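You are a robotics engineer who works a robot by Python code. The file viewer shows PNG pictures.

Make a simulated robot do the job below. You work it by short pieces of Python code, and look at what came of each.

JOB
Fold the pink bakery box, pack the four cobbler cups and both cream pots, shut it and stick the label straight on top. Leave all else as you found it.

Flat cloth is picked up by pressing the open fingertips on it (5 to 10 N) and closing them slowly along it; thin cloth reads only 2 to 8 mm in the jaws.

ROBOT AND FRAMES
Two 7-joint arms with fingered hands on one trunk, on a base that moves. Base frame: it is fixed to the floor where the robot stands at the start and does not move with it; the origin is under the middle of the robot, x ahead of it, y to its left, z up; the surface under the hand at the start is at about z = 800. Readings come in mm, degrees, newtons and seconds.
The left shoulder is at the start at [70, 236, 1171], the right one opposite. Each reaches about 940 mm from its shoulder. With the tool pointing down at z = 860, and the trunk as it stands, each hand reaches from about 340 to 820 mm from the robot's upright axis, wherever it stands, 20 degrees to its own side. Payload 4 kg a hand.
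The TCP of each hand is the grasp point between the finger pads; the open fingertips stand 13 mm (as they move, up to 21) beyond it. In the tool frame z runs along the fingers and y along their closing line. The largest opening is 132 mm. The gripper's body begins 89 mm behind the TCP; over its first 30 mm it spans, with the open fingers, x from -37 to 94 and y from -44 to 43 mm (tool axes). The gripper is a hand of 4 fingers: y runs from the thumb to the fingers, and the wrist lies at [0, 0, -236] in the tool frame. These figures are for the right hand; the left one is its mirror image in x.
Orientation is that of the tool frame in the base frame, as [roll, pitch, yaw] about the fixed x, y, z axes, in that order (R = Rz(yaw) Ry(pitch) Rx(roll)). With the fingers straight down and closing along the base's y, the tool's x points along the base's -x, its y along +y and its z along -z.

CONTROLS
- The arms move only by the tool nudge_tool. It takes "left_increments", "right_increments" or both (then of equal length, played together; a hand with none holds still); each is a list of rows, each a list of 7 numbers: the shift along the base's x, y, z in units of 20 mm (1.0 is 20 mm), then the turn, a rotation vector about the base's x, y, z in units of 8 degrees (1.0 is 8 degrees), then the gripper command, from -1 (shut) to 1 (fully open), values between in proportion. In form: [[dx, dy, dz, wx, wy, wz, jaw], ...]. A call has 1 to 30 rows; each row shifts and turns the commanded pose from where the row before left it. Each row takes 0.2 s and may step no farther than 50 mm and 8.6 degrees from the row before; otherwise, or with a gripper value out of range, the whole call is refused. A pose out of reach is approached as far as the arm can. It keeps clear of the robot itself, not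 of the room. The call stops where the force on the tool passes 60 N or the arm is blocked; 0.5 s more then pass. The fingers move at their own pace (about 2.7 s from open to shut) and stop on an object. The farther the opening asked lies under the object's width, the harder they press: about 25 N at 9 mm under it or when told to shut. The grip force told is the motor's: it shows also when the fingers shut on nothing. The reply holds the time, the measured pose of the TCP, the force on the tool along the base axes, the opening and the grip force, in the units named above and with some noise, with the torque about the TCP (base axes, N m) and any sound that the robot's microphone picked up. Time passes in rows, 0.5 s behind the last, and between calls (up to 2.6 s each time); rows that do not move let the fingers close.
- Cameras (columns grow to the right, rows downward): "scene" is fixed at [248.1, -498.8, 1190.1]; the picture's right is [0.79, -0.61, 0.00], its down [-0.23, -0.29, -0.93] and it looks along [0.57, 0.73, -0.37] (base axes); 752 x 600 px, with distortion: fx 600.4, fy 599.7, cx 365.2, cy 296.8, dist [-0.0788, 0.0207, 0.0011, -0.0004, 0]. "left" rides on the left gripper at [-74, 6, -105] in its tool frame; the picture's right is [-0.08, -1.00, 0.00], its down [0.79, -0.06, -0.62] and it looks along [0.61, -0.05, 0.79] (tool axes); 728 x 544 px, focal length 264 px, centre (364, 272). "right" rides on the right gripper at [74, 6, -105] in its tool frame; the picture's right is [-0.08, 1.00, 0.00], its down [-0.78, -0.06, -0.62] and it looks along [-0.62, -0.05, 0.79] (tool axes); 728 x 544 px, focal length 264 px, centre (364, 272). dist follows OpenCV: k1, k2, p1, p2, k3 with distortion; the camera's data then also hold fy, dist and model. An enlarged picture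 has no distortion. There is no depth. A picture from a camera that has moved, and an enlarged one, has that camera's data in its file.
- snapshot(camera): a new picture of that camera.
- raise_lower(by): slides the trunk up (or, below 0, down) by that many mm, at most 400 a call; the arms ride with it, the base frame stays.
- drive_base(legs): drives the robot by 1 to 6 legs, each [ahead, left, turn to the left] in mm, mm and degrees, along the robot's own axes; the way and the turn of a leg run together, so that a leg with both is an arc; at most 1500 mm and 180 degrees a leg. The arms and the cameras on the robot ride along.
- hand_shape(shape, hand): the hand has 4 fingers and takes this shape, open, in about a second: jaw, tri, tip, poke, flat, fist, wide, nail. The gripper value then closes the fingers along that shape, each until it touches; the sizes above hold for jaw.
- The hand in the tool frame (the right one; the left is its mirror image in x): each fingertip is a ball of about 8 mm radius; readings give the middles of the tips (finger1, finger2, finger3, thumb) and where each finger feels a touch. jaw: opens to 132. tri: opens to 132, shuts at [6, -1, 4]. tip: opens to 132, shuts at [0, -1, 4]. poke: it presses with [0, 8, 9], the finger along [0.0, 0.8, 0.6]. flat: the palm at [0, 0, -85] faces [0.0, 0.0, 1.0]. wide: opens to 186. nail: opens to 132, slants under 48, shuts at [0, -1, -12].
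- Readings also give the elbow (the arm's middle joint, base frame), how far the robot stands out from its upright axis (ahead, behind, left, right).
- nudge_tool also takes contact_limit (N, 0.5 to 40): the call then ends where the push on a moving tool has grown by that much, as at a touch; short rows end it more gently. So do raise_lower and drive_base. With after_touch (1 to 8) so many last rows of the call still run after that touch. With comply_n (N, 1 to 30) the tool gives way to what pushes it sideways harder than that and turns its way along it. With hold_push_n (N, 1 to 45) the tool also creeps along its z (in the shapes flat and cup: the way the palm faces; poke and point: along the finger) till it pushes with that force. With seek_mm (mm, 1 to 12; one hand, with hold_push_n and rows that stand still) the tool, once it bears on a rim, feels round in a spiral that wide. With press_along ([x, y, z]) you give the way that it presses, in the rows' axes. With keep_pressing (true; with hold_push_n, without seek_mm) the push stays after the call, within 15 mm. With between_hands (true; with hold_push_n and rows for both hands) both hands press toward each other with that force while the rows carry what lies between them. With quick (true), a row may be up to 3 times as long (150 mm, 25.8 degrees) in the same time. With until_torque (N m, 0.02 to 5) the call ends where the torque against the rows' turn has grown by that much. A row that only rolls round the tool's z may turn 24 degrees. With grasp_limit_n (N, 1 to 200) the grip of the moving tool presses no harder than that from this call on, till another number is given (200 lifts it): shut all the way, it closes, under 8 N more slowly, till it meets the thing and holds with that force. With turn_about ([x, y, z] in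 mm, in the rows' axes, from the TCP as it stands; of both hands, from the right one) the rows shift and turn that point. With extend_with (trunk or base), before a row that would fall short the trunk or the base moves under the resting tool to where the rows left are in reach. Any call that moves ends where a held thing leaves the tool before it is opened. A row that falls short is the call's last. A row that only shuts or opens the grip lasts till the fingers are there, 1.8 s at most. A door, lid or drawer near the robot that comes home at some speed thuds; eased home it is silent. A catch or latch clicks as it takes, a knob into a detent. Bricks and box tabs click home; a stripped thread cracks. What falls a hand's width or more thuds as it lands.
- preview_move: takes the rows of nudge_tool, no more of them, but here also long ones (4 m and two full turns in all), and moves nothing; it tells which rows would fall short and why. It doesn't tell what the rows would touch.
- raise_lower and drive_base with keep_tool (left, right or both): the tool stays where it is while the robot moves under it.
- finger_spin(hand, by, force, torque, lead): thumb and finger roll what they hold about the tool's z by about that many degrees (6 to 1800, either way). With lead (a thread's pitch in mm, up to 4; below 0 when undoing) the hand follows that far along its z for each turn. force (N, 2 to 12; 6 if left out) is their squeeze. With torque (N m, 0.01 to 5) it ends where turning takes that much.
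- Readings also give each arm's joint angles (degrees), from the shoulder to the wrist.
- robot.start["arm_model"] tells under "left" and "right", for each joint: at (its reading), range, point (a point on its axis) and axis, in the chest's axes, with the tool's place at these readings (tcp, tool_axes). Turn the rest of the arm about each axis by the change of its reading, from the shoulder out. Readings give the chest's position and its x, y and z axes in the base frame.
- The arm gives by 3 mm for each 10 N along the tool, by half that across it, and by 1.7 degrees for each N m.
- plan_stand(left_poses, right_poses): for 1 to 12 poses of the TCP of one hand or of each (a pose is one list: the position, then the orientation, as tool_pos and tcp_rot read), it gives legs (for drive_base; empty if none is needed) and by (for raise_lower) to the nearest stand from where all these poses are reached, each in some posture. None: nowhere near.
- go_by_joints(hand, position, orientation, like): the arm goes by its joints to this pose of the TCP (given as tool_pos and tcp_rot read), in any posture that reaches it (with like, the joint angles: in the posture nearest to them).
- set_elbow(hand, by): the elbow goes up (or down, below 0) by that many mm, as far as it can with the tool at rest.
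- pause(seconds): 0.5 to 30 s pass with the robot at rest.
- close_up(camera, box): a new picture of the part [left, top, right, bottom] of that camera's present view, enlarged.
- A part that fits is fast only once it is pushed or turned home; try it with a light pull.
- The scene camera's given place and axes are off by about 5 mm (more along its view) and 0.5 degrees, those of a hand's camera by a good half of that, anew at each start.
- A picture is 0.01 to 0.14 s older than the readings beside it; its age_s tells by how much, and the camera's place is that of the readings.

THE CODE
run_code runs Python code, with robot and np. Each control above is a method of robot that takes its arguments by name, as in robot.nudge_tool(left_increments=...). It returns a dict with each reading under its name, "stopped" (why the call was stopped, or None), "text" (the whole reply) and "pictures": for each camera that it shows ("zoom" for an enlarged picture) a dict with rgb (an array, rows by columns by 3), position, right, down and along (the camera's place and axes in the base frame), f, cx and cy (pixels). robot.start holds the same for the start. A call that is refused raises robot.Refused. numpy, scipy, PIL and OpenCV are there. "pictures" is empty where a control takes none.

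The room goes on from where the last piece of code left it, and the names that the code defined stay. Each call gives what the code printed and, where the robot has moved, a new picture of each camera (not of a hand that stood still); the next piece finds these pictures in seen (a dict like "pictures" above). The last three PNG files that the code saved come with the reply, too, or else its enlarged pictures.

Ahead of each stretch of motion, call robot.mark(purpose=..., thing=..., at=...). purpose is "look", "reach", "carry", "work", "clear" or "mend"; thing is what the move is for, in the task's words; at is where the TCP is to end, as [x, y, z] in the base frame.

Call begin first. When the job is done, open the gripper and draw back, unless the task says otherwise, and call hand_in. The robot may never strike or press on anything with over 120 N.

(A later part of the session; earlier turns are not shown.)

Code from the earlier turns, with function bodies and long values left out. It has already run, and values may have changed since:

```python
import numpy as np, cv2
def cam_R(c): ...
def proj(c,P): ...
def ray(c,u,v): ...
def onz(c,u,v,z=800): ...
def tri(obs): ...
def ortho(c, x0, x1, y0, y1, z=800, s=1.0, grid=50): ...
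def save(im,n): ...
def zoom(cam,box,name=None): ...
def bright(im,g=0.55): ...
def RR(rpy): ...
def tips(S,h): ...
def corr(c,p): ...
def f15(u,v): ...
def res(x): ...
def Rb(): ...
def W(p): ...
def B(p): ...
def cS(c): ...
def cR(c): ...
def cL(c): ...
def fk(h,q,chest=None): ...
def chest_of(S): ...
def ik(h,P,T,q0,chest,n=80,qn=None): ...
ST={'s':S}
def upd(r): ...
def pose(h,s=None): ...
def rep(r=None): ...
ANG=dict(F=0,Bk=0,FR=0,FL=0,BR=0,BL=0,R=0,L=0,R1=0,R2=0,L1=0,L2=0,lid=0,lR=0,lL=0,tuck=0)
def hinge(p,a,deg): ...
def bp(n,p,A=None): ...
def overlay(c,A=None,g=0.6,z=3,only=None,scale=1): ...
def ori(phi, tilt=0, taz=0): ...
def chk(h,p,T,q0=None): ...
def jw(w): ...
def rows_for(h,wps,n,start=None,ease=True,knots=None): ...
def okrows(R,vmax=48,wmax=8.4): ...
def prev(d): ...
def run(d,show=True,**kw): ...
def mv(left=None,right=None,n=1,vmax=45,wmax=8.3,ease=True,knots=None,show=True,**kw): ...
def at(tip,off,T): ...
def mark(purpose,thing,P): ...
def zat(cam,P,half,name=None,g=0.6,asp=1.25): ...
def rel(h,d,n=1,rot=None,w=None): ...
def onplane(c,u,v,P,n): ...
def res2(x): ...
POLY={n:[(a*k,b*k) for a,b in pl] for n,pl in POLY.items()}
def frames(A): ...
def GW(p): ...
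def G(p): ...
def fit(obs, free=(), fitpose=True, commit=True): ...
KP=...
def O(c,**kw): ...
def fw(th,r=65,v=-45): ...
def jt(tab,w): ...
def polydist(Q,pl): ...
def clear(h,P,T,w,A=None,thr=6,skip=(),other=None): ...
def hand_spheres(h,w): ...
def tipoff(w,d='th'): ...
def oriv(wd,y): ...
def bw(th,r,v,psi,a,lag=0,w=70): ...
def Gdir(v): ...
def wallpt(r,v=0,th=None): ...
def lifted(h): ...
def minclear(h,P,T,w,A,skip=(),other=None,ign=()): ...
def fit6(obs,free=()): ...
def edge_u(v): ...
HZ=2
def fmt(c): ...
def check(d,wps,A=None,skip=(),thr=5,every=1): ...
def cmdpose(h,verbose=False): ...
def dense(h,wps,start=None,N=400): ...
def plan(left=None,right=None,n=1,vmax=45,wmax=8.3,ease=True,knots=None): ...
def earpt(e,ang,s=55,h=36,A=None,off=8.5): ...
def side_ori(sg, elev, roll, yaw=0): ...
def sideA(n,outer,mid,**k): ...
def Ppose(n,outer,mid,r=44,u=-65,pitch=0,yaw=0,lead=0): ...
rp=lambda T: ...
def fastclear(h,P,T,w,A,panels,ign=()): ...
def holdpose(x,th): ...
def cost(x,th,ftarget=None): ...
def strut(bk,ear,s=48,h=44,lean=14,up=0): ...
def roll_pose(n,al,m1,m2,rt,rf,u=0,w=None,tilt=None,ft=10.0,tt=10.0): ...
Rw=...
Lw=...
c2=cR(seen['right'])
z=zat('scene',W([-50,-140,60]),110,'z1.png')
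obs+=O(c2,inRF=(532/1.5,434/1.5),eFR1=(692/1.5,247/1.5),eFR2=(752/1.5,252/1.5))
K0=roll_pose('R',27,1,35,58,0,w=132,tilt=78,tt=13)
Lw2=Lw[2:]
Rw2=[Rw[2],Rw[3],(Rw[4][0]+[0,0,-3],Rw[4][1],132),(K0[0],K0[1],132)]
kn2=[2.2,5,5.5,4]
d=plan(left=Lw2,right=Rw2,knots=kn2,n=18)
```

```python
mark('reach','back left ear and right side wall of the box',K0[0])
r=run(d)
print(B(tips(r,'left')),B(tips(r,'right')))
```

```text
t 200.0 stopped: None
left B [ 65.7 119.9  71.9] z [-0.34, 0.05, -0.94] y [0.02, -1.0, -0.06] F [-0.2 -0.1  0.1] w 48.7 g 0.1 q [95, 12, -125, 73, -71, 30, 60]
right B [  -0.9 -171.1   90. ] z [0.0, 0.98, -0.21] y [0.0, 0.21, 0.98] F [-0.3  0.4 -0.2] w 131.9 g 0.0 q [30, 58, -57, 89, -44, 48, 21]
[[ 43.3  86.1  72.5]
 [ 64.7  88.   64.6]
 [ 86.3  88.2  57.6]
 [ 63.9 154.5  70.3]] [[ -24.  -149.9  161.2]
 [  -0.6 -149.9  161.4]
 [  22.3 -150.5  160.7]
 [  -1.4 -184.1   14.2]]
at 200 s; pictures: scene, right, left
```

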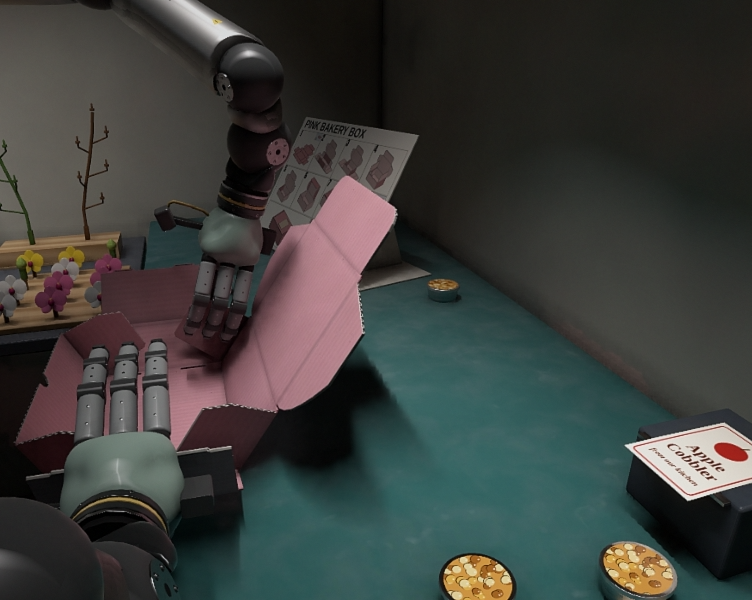

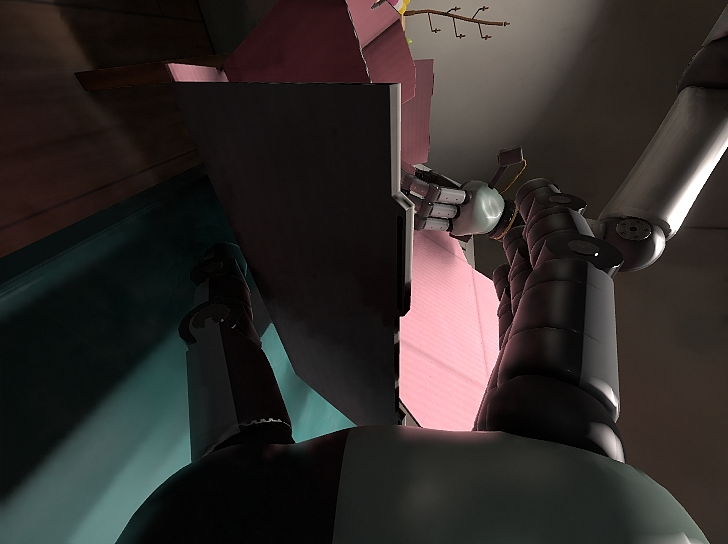

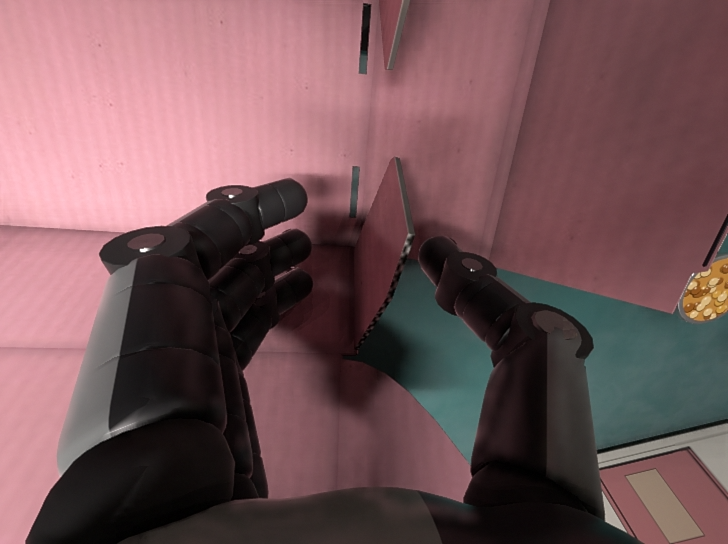

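```python
for s_,lean in [(48,14),(54,14),(54,20),(56,24)]:
    print('s',s_,'lean',lean)
    for bk,ear in [(56,92),(70,100),(82,108),(92,115),(92,105),(92,95)]:
        P,T=strut(bk,ear,s=s_,lean=lean)
        A=dict(ANG,Bk=bk,BL=ear)
        print(' ',bk,ear,B(P),(Rb().T@T[:,2]).round(2),fmt(clear('left',P,T,3,A,thr=8,skip=('BL',))))
```

```text
s 48 lean 14
  56 92 [ 66.4 116.3  69.5] [-0.3  0.  -0.9] {}
  70 100 [ 51.3 109.5  63.9] [-0.1  0.  -1. ] {}
  82 108 [ 40.8 102.9  56.4] [ 0.1  0.1 -1. ] {}
  92 115 [34.3 97.3 48.8] [ 0.2  0.1 -1. ] {'Bk': [(4.9, 'f3mid'), (5.4, 'f3dist')], 'lid': [(3.0, 'f3prox'), (4.0, 'f3mid')]}
  92 105 [ 31.2 105.3  48.7] [ 0.3  0.1 -1. ] {}
  92 95 [ 29.5 113.7  48.6] [ 0.3  0.  -1. ] {}
s 54 lean 14
  56 92 [ 61.4 116.1  72.9] [-0.3  0.  -0.9] {}
  70 100 [ 45.7 108.4  65.9] [-0.1  0.  -1. ] {}
  82 108 [ 35.2 101.   57.1] [ 0.1  0.1 -1. ] {}
  92 115 [28.8 94.8 48.6] [ 0.2  0.1 -1. ] {}
  92 105 [ 25.4 103.8  48.5] [ 0.3  0.1 -1. ] {}
  92 95 [ 23.6 113.2  48.4] [ 0.3  0.  -1. ] {}
s 54 lean 20
  56 92 [ 61.  116.1  73. ] [-0.2  0.  -1. ] {}
  70 100 [ 45.3 108.4  66. ] [-0.   0.1 -1. ] {}
  82 108 [ 34.7 100.9  57.1] [ 0.2  0.1 -1. ] {}
  92 115 [28.4 94.6 48.5] [ 0.3  0.1 -0.9] {}
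  92 105 [ 25.  103.7  48.3] [ 0.4  0.1 -0.9] {}
  92 95 [ 23.1 113.2  48.3] [ 0.4  0.  -0.9] {}
s 56 lean 24
  56 92 [ 59.  116.   74.2] [-0.2  0.  -1. ] {}
  70 100 [ 43.1 108.   66.6] [ 0.1  0.1 -1. ] {}
  82 108 [ 32.5 100.2  57.3] [ 0.3  0.1 -1. ] {}
  92 115 [26.4 93.7 48.3] [ 0.4  0.2 -0.9] {}
  92 105 [ 22.8 103.1  48.1] [ 0.4  0.1 -0.9] {}
  92 95 [ 20.8 113.   48.1] [ 0.4  0.  -0.9] {}
at 200 s; pictures: none, as the robot has not moved
```

```python
P0,T0=strut(56,86,s=53)
P1,T1=strut(64,93,s=53);P2,T2=strut(73,100,s=53)
mark('work','back wall of the box',P2)
d=plan(left=[(P0,T0,0),(P0,T0,0),(P1+[0,0,-1.5],T1,0),(P2+[0,0,-2],T2,0)],knots=[2,4,2.5,2.5],n=12)
for row in d['left_increments']: row[6]=-1.0
prev(d)
r=run(d)
ANG.update(Bk=73,BL=100)
print(B(tips(r,'left')),r['left_torque'])
```

```text
12 rows: every row is in reach
left fingertips at the last pose, as now bent (base frame): [[467.0, 169.0, 856.0], [490.0, 165.0, 855.0], [513.0, 161.0, 854.0], [504.0, 231.0, 859.0]]
t 202.8 stopped: None
left B [ 44.  109.1  62.2] z [-0.06, 0.04, -1.0] y [0.17, -0.98, -0.05] F [-0.1  0.1  0.9] w 0.1 g 24.8 q [96, 22, -120, 98, -65, 4, 86]
right B [  -0.8 -171.    90.2] z [0.0, 0.98, -0.21] y [0.0, 0.21, 0.98] F [0.4 1.  0.6] w 131.9 g 0.1 q [30, 58, -57, 89, -44, 48, 21]
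    left_touch: [[-21.5, 0.0, 4.6], [-0.4, 0.3, 4.9], [22.4, -0.1, 3.4], [-0.3, -2.9, 3.0]]
[[ 21.7  99.6  59.6]
 [ 43.9 104.4  56.2]
 [ 67.6 107.5  55.4]
 [ 41.4 118.8  59.8]] [-0.03, 0.03, -0.03]
at 203 s; pictures: scene, left
```

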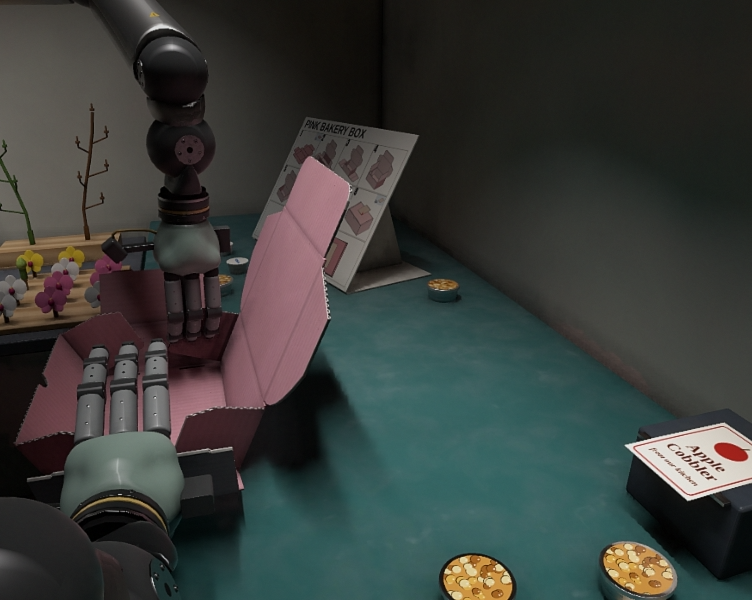

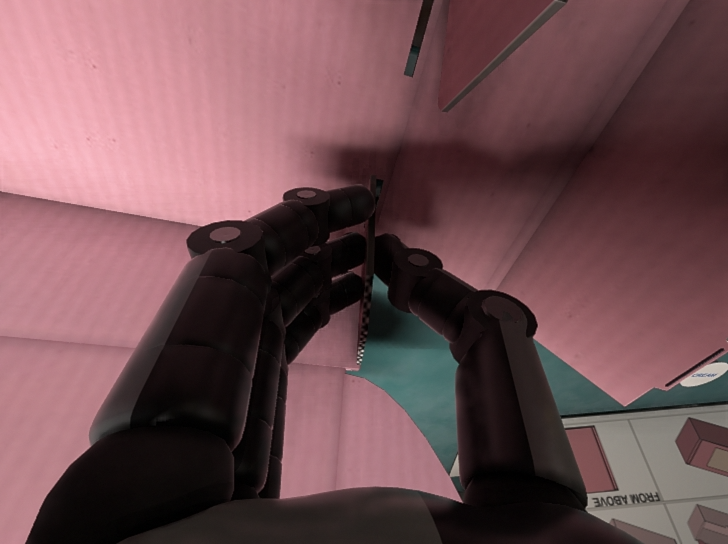

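```python
c=cS(seen['scene']);save(overlay(c,scale=2)[200:1100,0:900],'o.png')
c3=cL(seen['left']); save(overlay(c3,scale=1.5),'o3.png')
```

```text
at 203 s; pictures: o.png, o3.png
```

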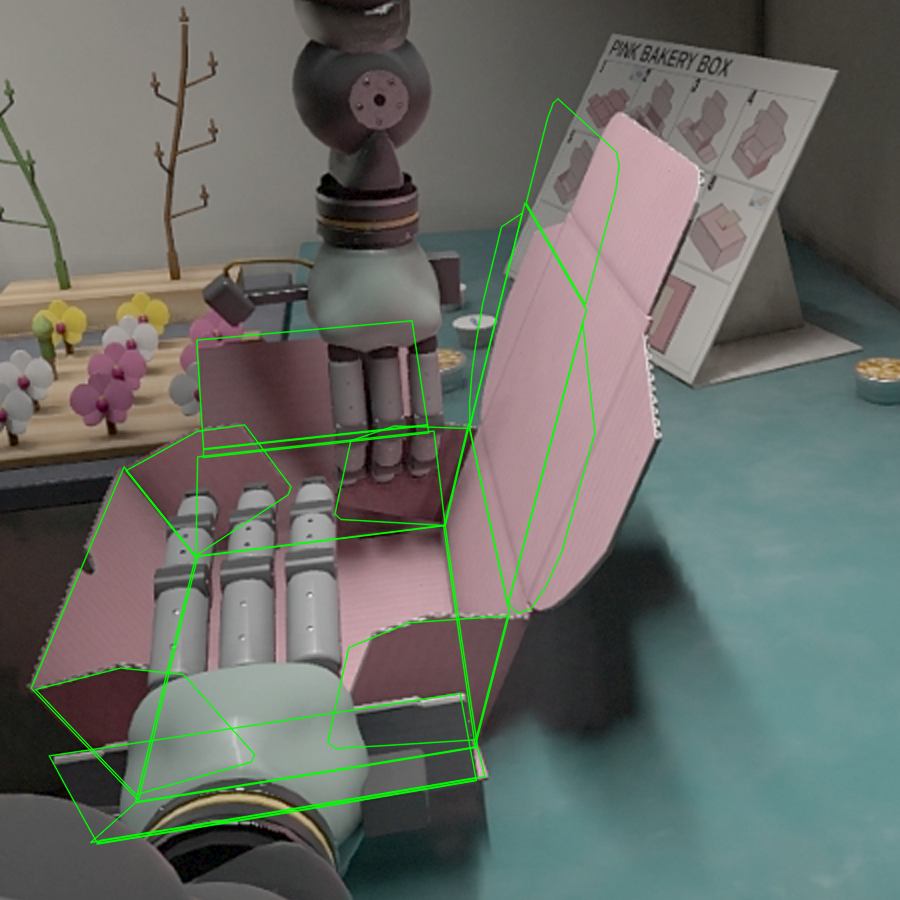

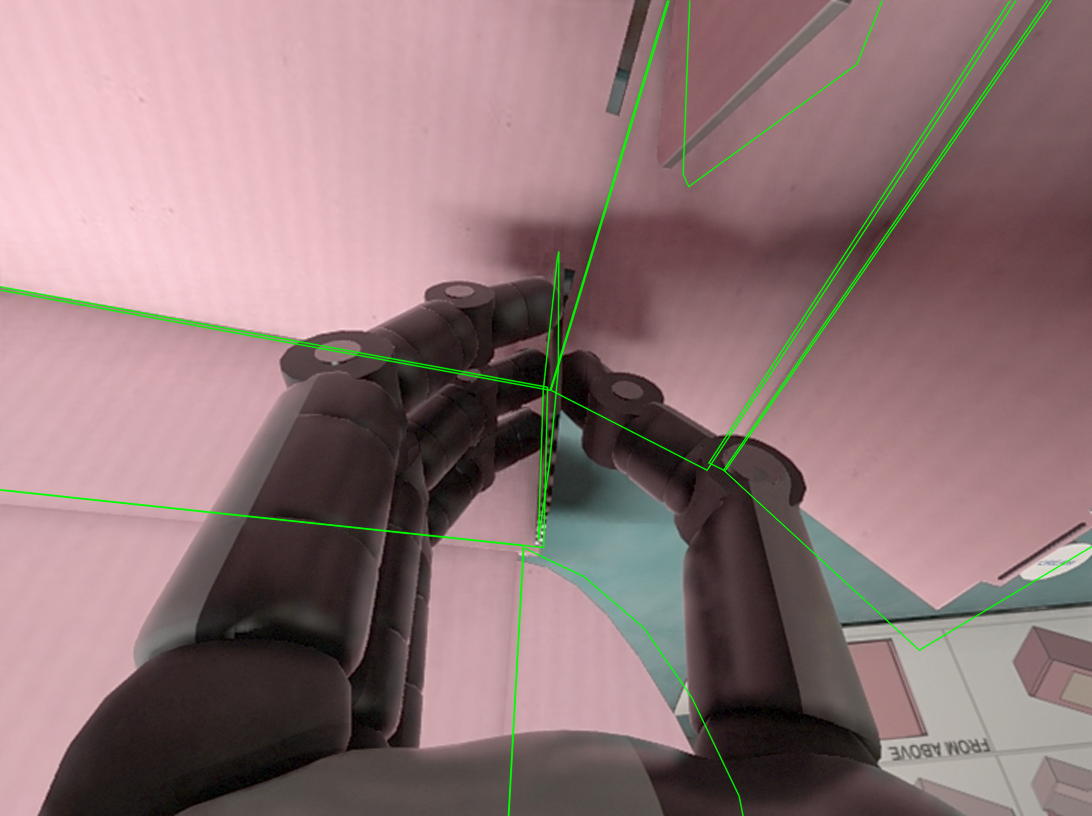

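```python
for k in ['lidFL','lidFR','lidhR','lidhL','lf1R','lf2R']: print(k,KP[k])
z=zat('scene',W([110,0,150]),180,'z1.png')
def px(x,y): return ((x+.5)/2-.5,(y+200+.5)/2-.5)
obs=O(c,lidhR=px(531,609),lidFR=px(647,319),lidFL=px(566,219))
fit(obs,free=('Bk',),fitpose=False,commit=False)
```

```text
lidFL ('lid', (308.7, 112, 3))
lidFR ('lid', (308.7, -112, 3))
lidhR ('Bk', (157, -113.5, 3))
lidhL ('Bk', (157, 113.5, 3))
lf1R ('lR', (222.7, -180, 3))
lf2R ('lR', (277.8, -180, 3))
centre(table frame) [-205.5  -23.6] yaw -21.4 {'Bk': 65.7} res [1.9 3.5 2.1]
at 203 s; pictures: z1.png
```

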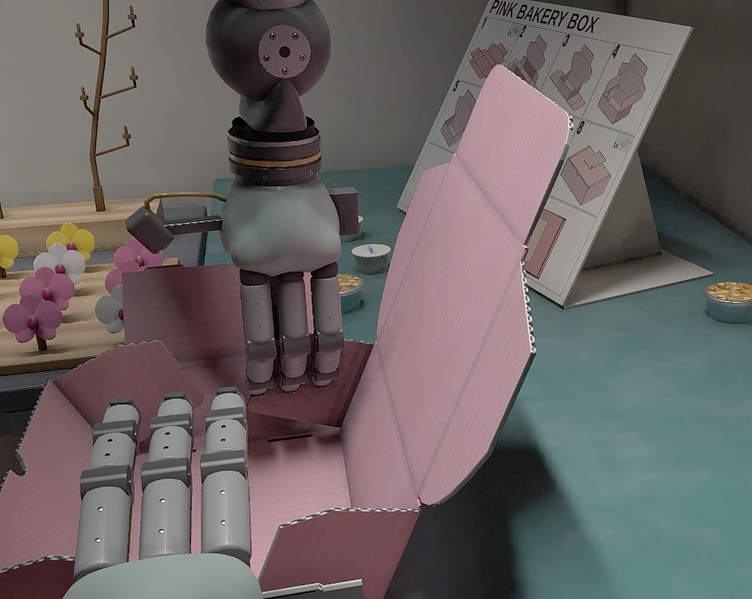

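```python
ANG.update(Bk=65.7,BL=100)
def earframe(bk,ear,n='BL'):
    M=frames(dict(ANG,Bk=bk,**{n:ear}))[n];Mw=np.eye(4);Mw[:3,:3]=Rb()@M[:3,:3];Mw[:3,3]=W(M[:3,3]);return Mw
def H(P,T):
    M=np.eye(4);M[:3,:3]=T;M[:3,3]=P;return M
Me=earframe(65.7,100);tp=tips(ST['s'],'left')
print((tp-Me[:3,3])@Me[:3,:3]-[80,119,1.5])
GR=np.linalg.inv(Me)@H(*pose('left'))
print(GR.round(2))
def strut2(bk,ear):
    M=earframe(bk,ear)@GR;return M[:3,3],M[:3,:3]
for bk,ear in [(74,104),(83,109),(92,113),(94,113)]:
    P,T=strut2(bk,ear);A=dict(ANG,Bk=bk,BL=ear)
    print(' ',bk,ear,B(P),(Rb().T@T[:,2]).round(2),fmt(clear('left',P,T,3,A,thr=15,skip=('BL',))))
print(B(cmdpose('left')[0]))
```

```text
[[28.6 79.   6.3]
 [34.5 56.9  5.3]
 [43.5 34.8  6.1]
 [36.8 58.1 -9.5]]
[[  0.4   0.   -0.9 120. ]
 [ -0.9  -0.   -0.4 177.4]
 [ -0.    1.    0.    1.8]
 [  0.    0.    0.    1. ]]
  74 104 [ 36.5 105.1  56.1] [ 0.1  0.1 -1. ] {}
  83 109 [ 30.  100.2  48.5] [ 0.2  0.1 -1. ] {}
  92 113 [24.8 96.4 40.1] [ 0.4  0.1 -0.9] {'FL': [(10.1, 'thprox'), (11.1, 'thmid')]}
  94 113 [23.5 96.4 38.2] [ 0.4  0.1 -0.9] {'base': [(13.2, 'f1tip')], 'FL': [(6.6, 'thprox'), (7.6, 'thmid')]}
[ 44.  108.6  61.2]
at 203 s; pictures: scene
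```

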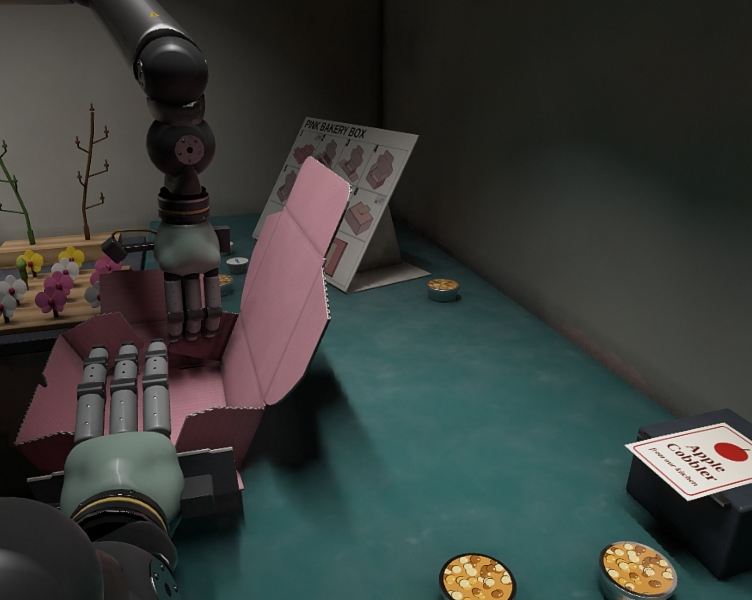

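```python
wp=[(strut2(74,104)[0]+[0,0,-1],strut2(74,104)[1],0),(strut2(83,109)[0]+[0,0,-1],strut2(83,109)[1],0),(strut2(91,113)[0]+[0,0,-1],strut2(91,113)[1],0)]
mark('work','back wall of the box',wp[-1][0])
d=plan(left=wp,n=8)
for row in d['left_increments']: row[6]=-1.0
prev(d)
r=run(d)
ANG.update(Bk=91,BL=113)
print(B(tips(r,'left')),r['left_torque'])
s=robot.snapshot(camera='scene')['pictures']['scene']
c=cS(s);save(overlay(c,scale=2)[200:1100,0:900],'o.png')
```

```text
8 rows: every row is in reach
left fingertips at the last pose, as now bent (base frame): [[456.0, 186.0, 828.0], [478.0, 186.0, 835.0], [499.0, 187.0, 845.0], [476.0, 201.0, 837.0]]
t 204.6 stopped: None
left B [26.7 96.4 44.8] z [0.35, 0.12, -0.93] y [0.39, -0.92, 0.03] F [2.9 0.8 6.9] w 0.2 g 25.0 q [93, 16, -124, 114, -68, -30, 121]
right B [  -0.9 -171.4   89.8] z [0.0, 0.98, -0.21] y [0.0, 0.21, 0.98] F [-0.2 -0.6 -0.5] w 131.9 g 0.1 q [30, 58, -57, 88, -44, 48, 21]
    left_touch: [[-21.1, -0.3, 3.8], [-0.5, -0.3, 5.2], [22.8, 1.5, 4.4], [0.5, -3.0, 3.3]]
    right_touch: [-, -, -, [-0.2, -59.8, -16.7]]
[[ 10.5  83.8  32.2]
 [ 30.6  91.3  40.2]
 [ 50.7 100.3  48.7]
 [ 23.2 105.5  41.4]] [-0.02, 0.12, 0.03]
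at 205 s; pictures: scene, left, o.png
```

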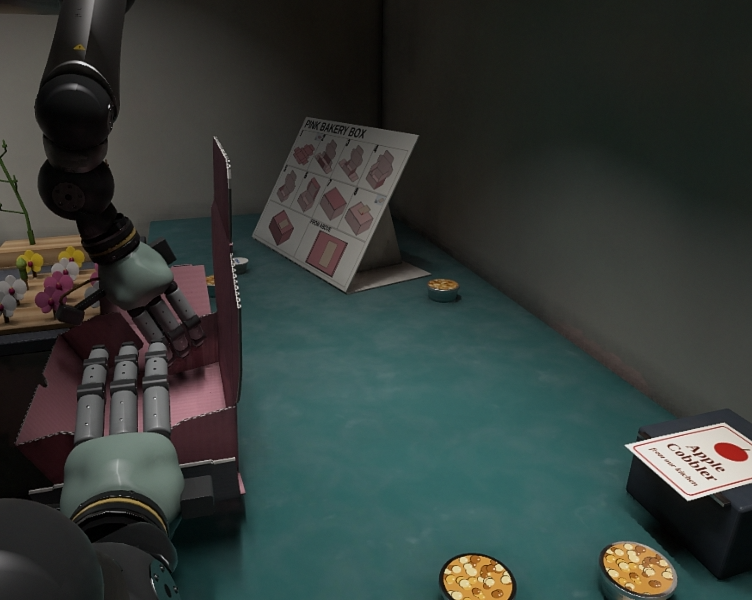

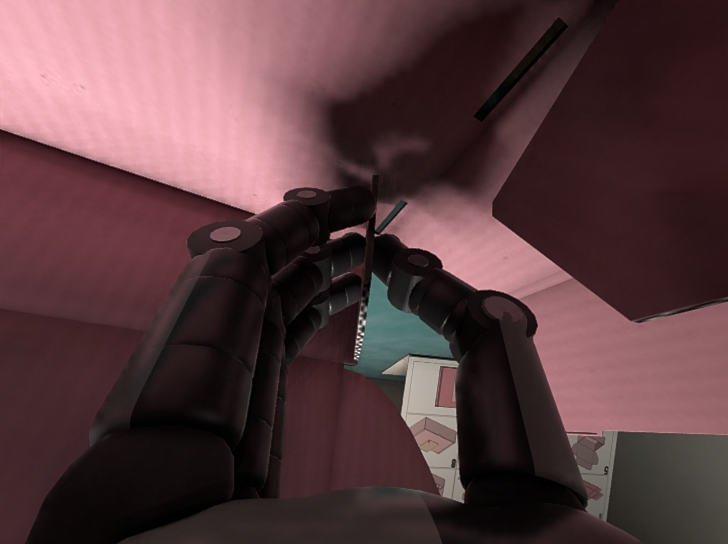

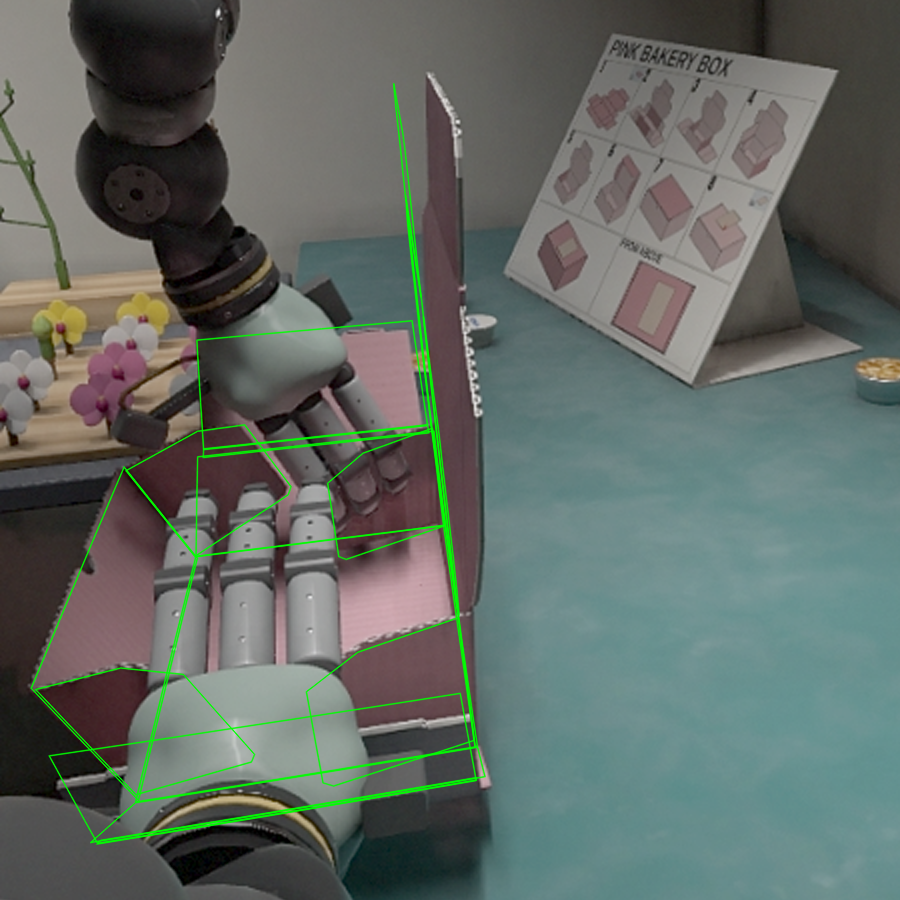

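```python
z=zat('scene',W([30,-130,50]),80,'z1.png',g=0.5)
cr=cR(robot.snapshot(camera='right')['pictures']['right']);save(overlay(cr,g=0.45,scale=1.5),'o2.png')
cl=cL(robot.snapshot(camera='left')['pictures']['left']);save(overlay(cl,g=0.5,scale=1.5),'o3.png')
print(B(cmdpose('left',True)[0]))
```

```text
left cmd-meas [-1.4  0.1 -4.1] rot extra [ 0.  -0.2 -0.2] rot model [ 0.  -0.2 -0.1]
[25.3 96.5 40.7]
at 205 s; pictures: scene, z1.png, o2.png, o3.png
```

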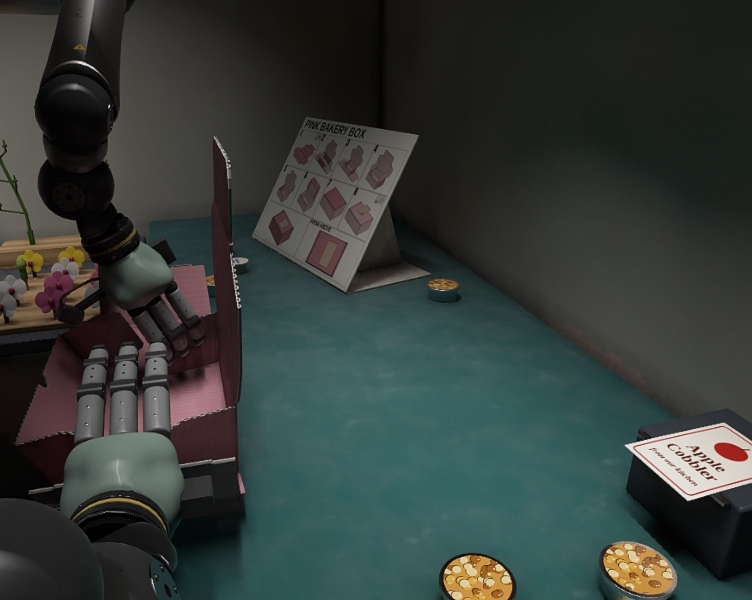

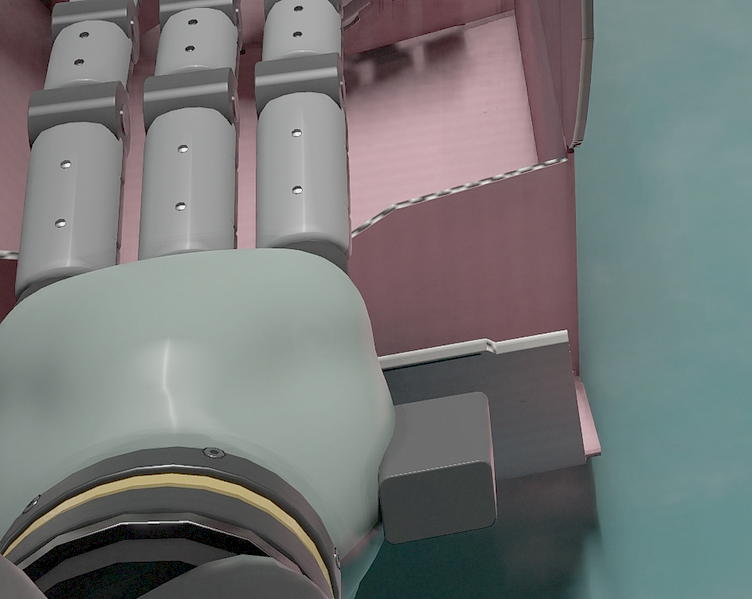

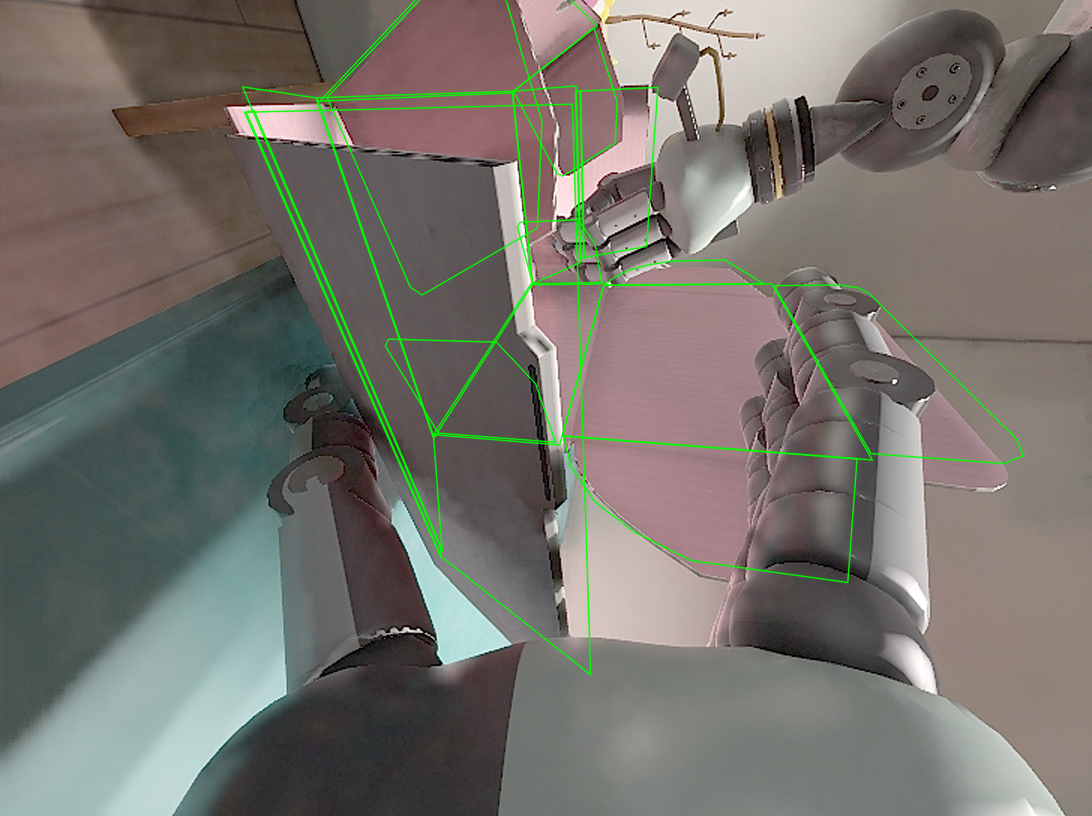

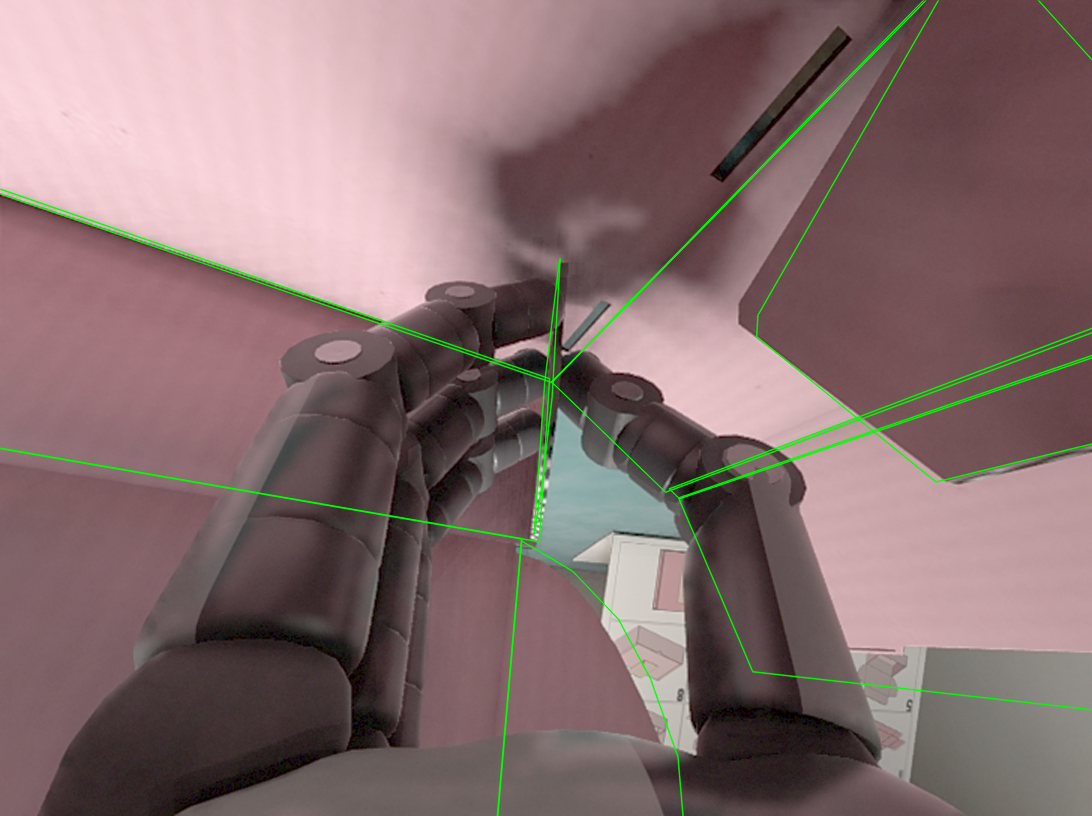

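```python
print('HZ',HZ,POLY['R1'],POLY['lR'])
def edgepts(n,A,step=3):
    pl=np.array(POLY[n]);out=[]
    for i in range(len(pl)):
        a,b=pl[i],pl[(i+1)%len(pl)];k=max(2,int(np.linalg.norm(b-a)/step))
        out+=list(np.linspace(a,b,k))
    return bp(n,[(a,b,1.5) for a,b in out],A)
def pdist(n,m,A):
    X=edgepts(n,A);M=frames(A)[m];return polydist((X-M[:3,3])@M[:3,:3],POLY[m]).min()-1.5
for bk in (88,90,91,92,93):
    o=[]
    for al,m1,m2 in [(40,1,35),(50,1,35),(60,1,35),(75,1,35),(88,1,35),(90,2,70),(90,20,90),(90,60,90),(90,88,90)]:
        A=dict(ANG,Bk=bk,R=al,R1=m1,R2=m2)
        o.append(round(min(pdist('R2',m,A) for m in('lR','lid','Bk'))+1.5,1))
    print(bk,o)
for al,tl in [(27,78),(35,78),(45,76),(55,74),(65,71),(75,68),(88,65)]:
    P,T,w,A=roll_pose('R',al,1,35,58,0,w=132,tilt=tl,tt=10)
    A.update(Bk=90)
    print(al,tl,B(P),fmt(clear('right',P,T,132,A,thr=8,other=('left',*pose('left'),0))))
```

```text
HZ 2 [(-76.416, -199.995), (-76.11749999999999, -206.96), (76.11749999999999, -206.96), (76.416, -199.995)] [(158, -112.5), (166, -135), (181, -156), (200, -170), (222.7, -180), (277.8, -180), (303, -112.5)]
88 [np.float64(31.4), np.float64(11.5), np.float64(8.2), np.float64(6.5), np.float64(5.9), np.float64(5.9), np.float64(5.8), np.float64(5.7), np.float64(5.6)]
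90 [np.float64(30.1), np.float64(6.9), np.float64(4.4), np.float64(3.3), np.float64(2.9), np.float64(2.9), np.float64(2.9), np.float64(2.9), np.float64(2.9)]
91 [np.float64(29.6), np.float64(4.7), np.float64(2.5), np.float64(1.7), np.float64(1.4), np.float64(1.4), np.float64(1.4), np.float64(1.5), np.float64(1.6)]
92 [np.float64(29.4), np.float64(3.1), np.float64(0.6), np.float64(0.2), np.float64(0.0), np.float64(0.0), np.float64(0.0), np.float64(0.1), np.float64(0.4)]
93 [np.float64(29.3), np.float64(2.8), np.float64(0.0), np.float64(0.0), np.float64(0.0), np.float64(0.0), np.float64(0.0), np.float64(0.0), np.float64(0.0)]
27 78 [  -0.  -166.9   94.1] {'R': [(-1.4, 'thdist'), (-1.4, 'thmid'), (0.2, 'thtip')], 'R1': [(-2.5, 'thmid'), (-1.4, 'thdist')], 'R2': [(-1.9, 'thmid'), (2.1, 'thdist'), (7.0, 'thprox')]}
35 78 [  -0.  -163.9  101.8] {'R': [(0.2, 'thtip'), (1.1, 'thdist'), (1.3, 'thmid')], 'R1': [(1.3, 'thdist'), (1.3, 'thmid')], 'R2': [(2.0, 'thmid'), (4.5, 'thdist')]}
45 76 [   0.  -156.2  110.3] {'R': [(0.2, 'thtip'), (1.8, 'thdist'), (4.0, 'thmid')], 'R1': [(4.0, 'thdist'), (4.0, 'thmid')], 'R2': [(5.8, 'thmid'), (7.1, 'thdist')]}
55 74 [   0.  -147.1  117.6] {'R': [(0.2, 'thtip'), (2.4, 'thdist'), (6.6, 'thmid')], 'R1': [(6.7, 'thdist'), (6.7, 'thmid')]}
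65 71 [   0.  -135.4  123.3] {'R': [(0.2, 'thtip'), (3.0, 'thdist')]}
75 68 [  -0.  -122.7  127.3] {'BR': [(4.2, 'thtip'), (7.6, 'thdist')], 'R': [(0.2, 'thtip'), (3.5, 'thdist')]}
88 65 [  -0.  -106.3  130.2] {'BR': [(-1.1, 'thtip'), (0.0, 'thdist')], 'R': [(0.2, 'thtip'), (4.1, 'thdist')]}
at 205 s; pictures: none, as the robot has not moved
```

```python
mark('work','box, held down by the ear',pose('left')[0]+[0,0,-3])
pa=Rb()@np.array([-0.3,0,-0.95]);pa/=np.linalg.norm(pa)
r=run({'left_increments':rel('left',[-0.5,0,-1.5],1)+rel('left',[0,0,0],2)},hold_push_n=11,keep_pressing=True,press_along=[float(x) for x in pa])
wp=[roll_pose('R',al,1,35,58,0,w=132,tilt=tl,tt=10)[:3] for al,tl in[(33,78),(43,76)]]
mark('work','right side wall of the box',wp[-1][0])
d=plan(right=wp,n=6);prev(d)
r=run(d)
print(B(tips(r,'right')),r['left_torque'],r['right_torque'])
ANG.update(R=43,BR=86)
s=robot.snapshot(camera='scene')['pictures']['scene']
c=cS(s);save(overlay(c,scale=2)[200:1100,0:900],'o.png')
```

```text
t 205.7 stopped: None
left B [26.5 96.3 44.3] z [0.35, 0.12, -0.93] y [0.39, -0.92, 0.03] F [3.8 2.3 9.7] w 0.6 g 25.7 q [93, 16, -124, 114, -68, -30, 121]
right B [  -1.  -171.3   89.6] z [0.0, 0.98, -0.21] y [0.0, 0.21, 0.98] F [-0.7  0.1 -2.2] w 131.9 g 0.1 q [30, 58, -57, 88, -44, 49, 21]
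    left_touch: [[-20.8, 0.0, 3.3], [0.4, 0.1, 5.4], [23.0, 0.9, 5.0], [-0.1, -2.4, 2.9]]
    right_touch: [-, -, -, [-0.6, -60.4, -16.4]]
6 rows: every row is in reach
right fingertips at the last pose, as now bent (base frame): [[346.0, -5.0, 979.0], [367.0, -13.0, 979.0], [389.0, -22.0, 979.0], [353.0, -49.0, 834.0]]
t 207.4 stopped: None
left B [24.  96.5 40. ] z [0.36, 0.12, -0.93] y [0.39, -0.92, 0.03] F [-0.9 -0.5 10.5] w 0.7 g 24.8 q [93, 16, -124, 114, -68, -31, 122]
right B [  -0.4 -157.6  108.3] z [-0.01, 0.97, -0.24] y [0.0, 0.24, 0.97] F [ 0.2  0.4 -2. ] w 131.5 g 0.1 q [31, 59, -55, 93, -44, 45, 25]
    left_touch: [[-20.9, 0.3, 5.0], [-0.3, -0.1, 5.2], [23.2, -0.4, 4.0], [-0.5, -3.3, 3.0]]
    right_touch: [-, -, -, [0.2, -66.9, 8.3]]
[[ -23.8 -134.8  178.9]
 [  -0.4 -134.6  179.1]
 [  22.5 -134.9  178.5]
 [  -0.3 -171.8   34.7]] [-0.02, -0.02, 0.01] [-0.01, -0.02, -0.02]
at 208 s; pictures: scene, right, left, o.png
```

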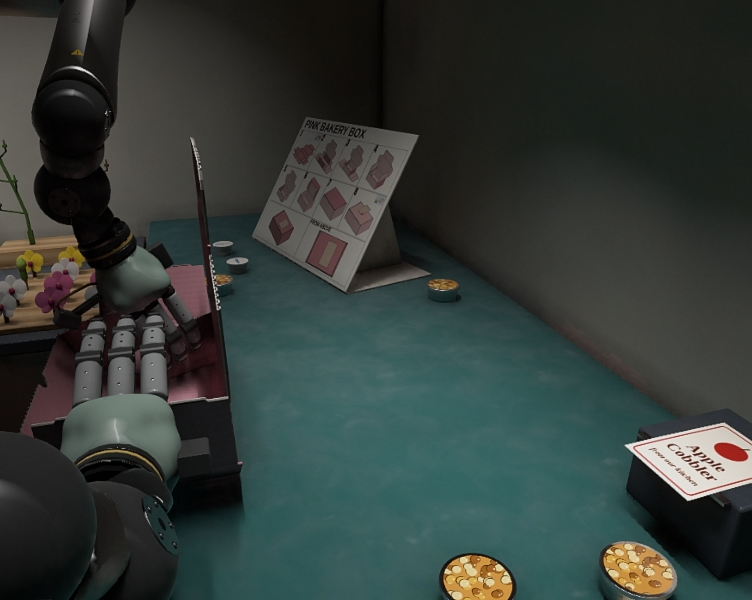

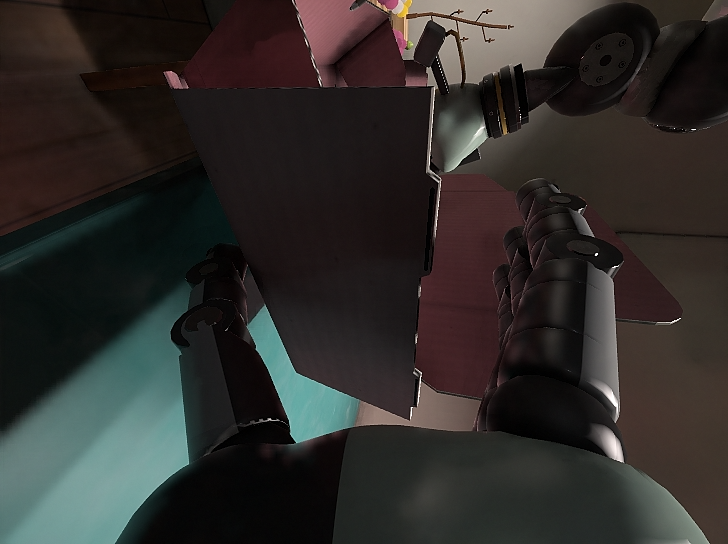

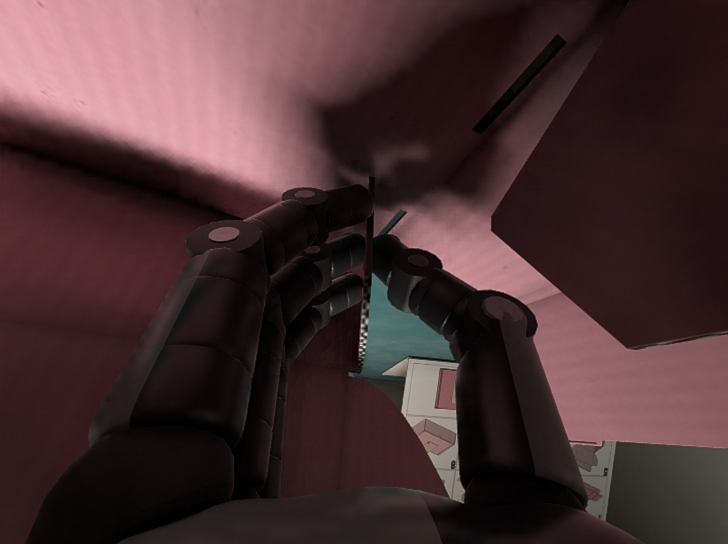

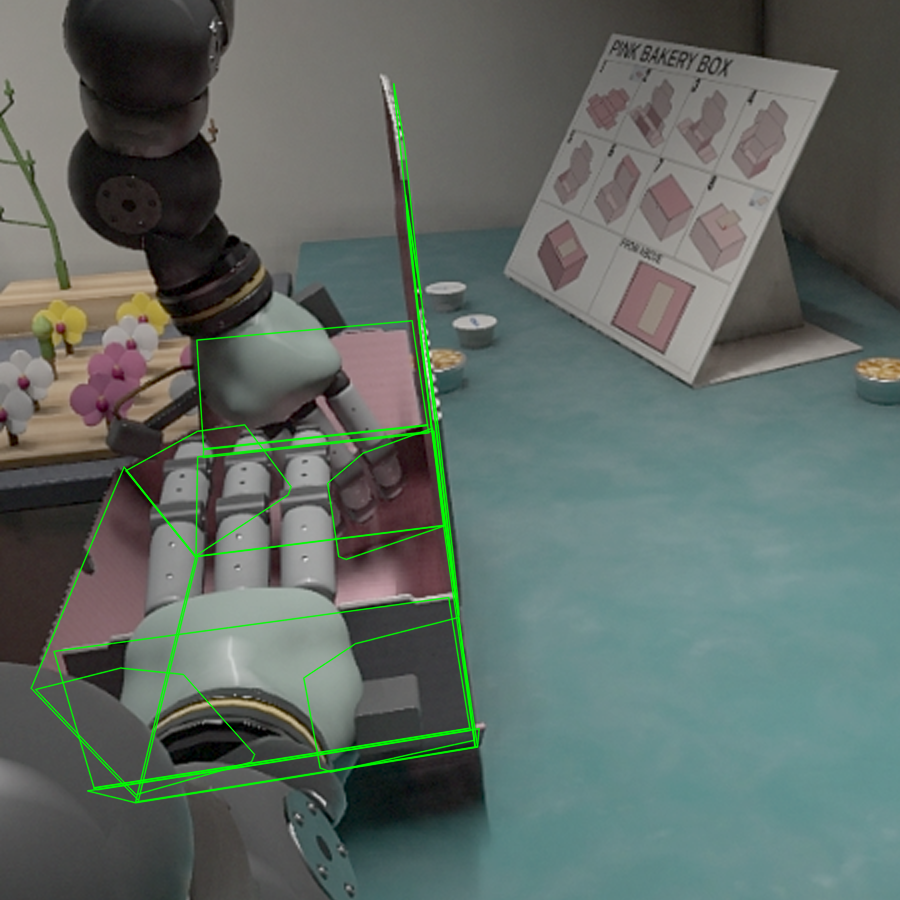

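```python
z=zat('scene',W([78,-150,130]),70,'z1.png',g=0.5)
z2=zoom('right',[340,330,500,450]);z2=cR(z2);save(bright(z2['rgb'],0.5),'z2.png')
save(overlay(cR(seen['right']),g=0.45,scale=1.5),'o2.png')
```

```text
at 208 s; pictures: z1.png, z2.png, o2.png
```

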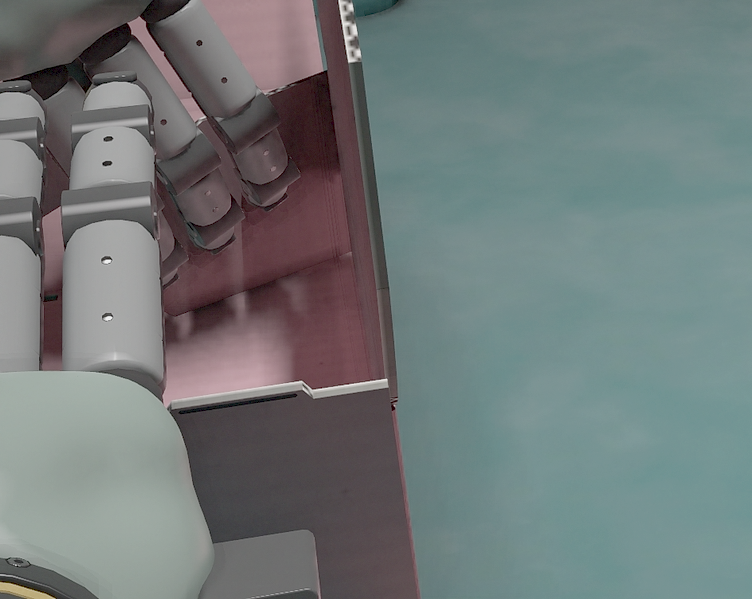

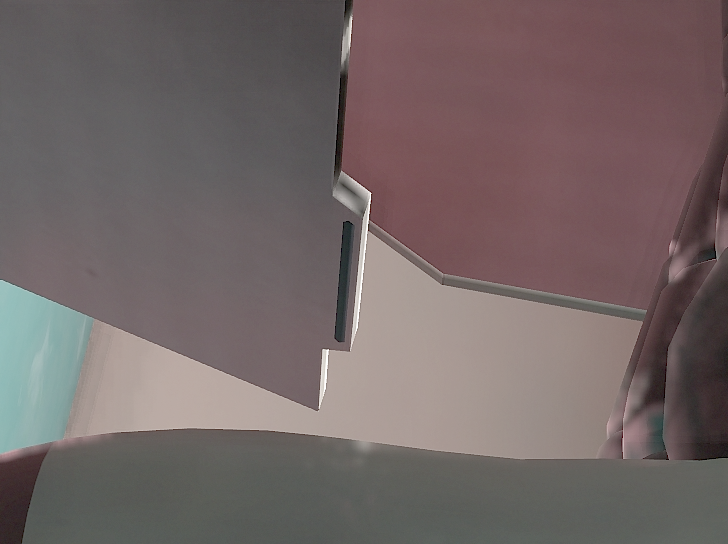

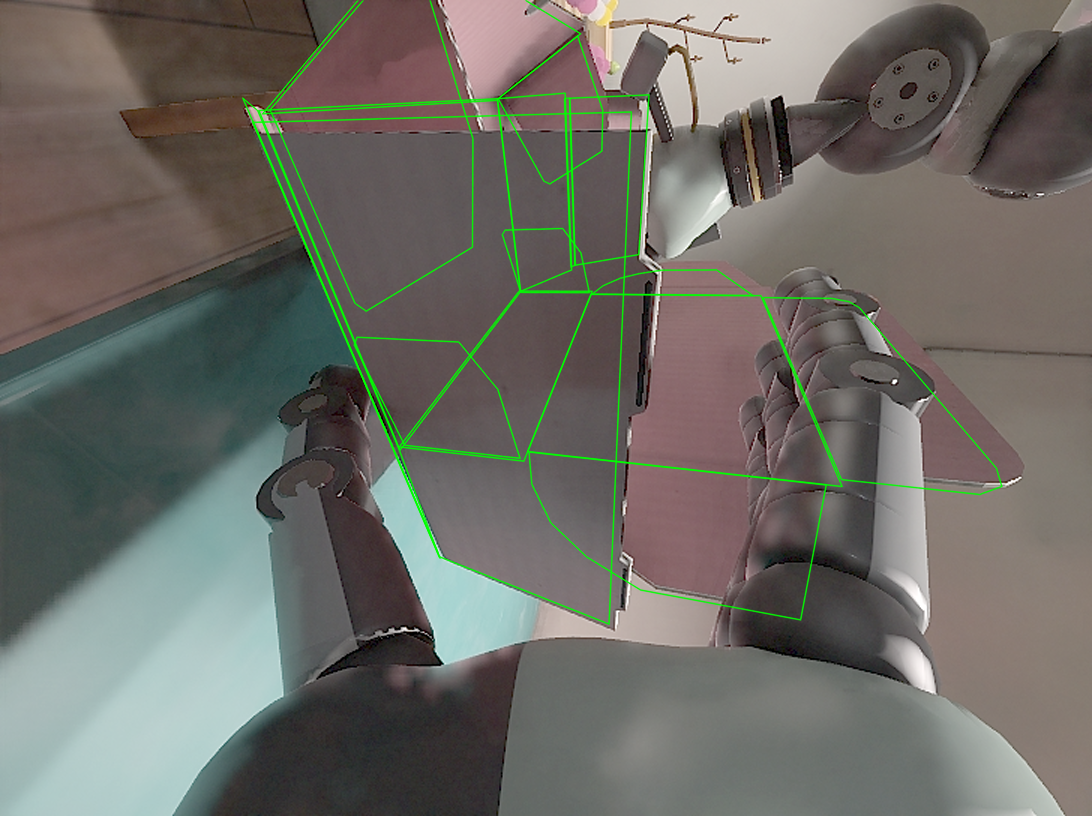

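```python
ANG.update(Bk=92)
wp=[roll_pose('R',al,1,35,58,0,w=132,tilt=tl,tt=9)[:3] for al,tl in[(57,74)]]
mark('work','right side wall of the box',wp[-1][0])
d=plan(right=wp,n=5)
r=run(d)
print(B(tips(r,'right')),r['left_torque'],r['right_torque'])
ANG.update(R=57,BR=88)
z=zat('scene',W([60,-150,130]),80,'z1.png',g=0.5)
cr=cR(robot.snapshot(camera='right')['pictures']['right']);save(overlay(cr,g=0.45,scale=1.5),'o2.png')
```

```text
t 209.1 stopped: None
left B [24.  96.4 39.9] z [0.36, 0.12, -0.93] y [0.39, -0.92, 0.03] F [ 0.9  0.8 11.6] w 0.6 g 24.8 q [93, 16, -124, 114, -68, -31, 122]
right B [  -0.2 -146.   118.5] z [-0.01, 0.96, -0.27] y [0.01, 0.27, 0.96] F [ 0.7 -1.3 -0.9] w 132.0 g 0.1 q [31, 59, -54, 97, -44, 41, 28]
    left_touch: [[-21.3, 0.7, 4.3], [0.4, 0.0, 5.3], [22.1, -0.3, 4.4], [0.3, -3.2, 3.9]]
    right_touch: [-, -, -, [0.2, -69.7, 9.5]]
[[ -23.3 -120.8  188.4]
 [   0.1 -120.6  188.5]
 [  23.  -120.9  187.8]
 [   0.1 -163.1   43.6]] [-0.03, -0.04, 0.01] [-0.07, 0.05, 0.01]
at 209 s; pictures: scene, right, z1.png, o2.png
```

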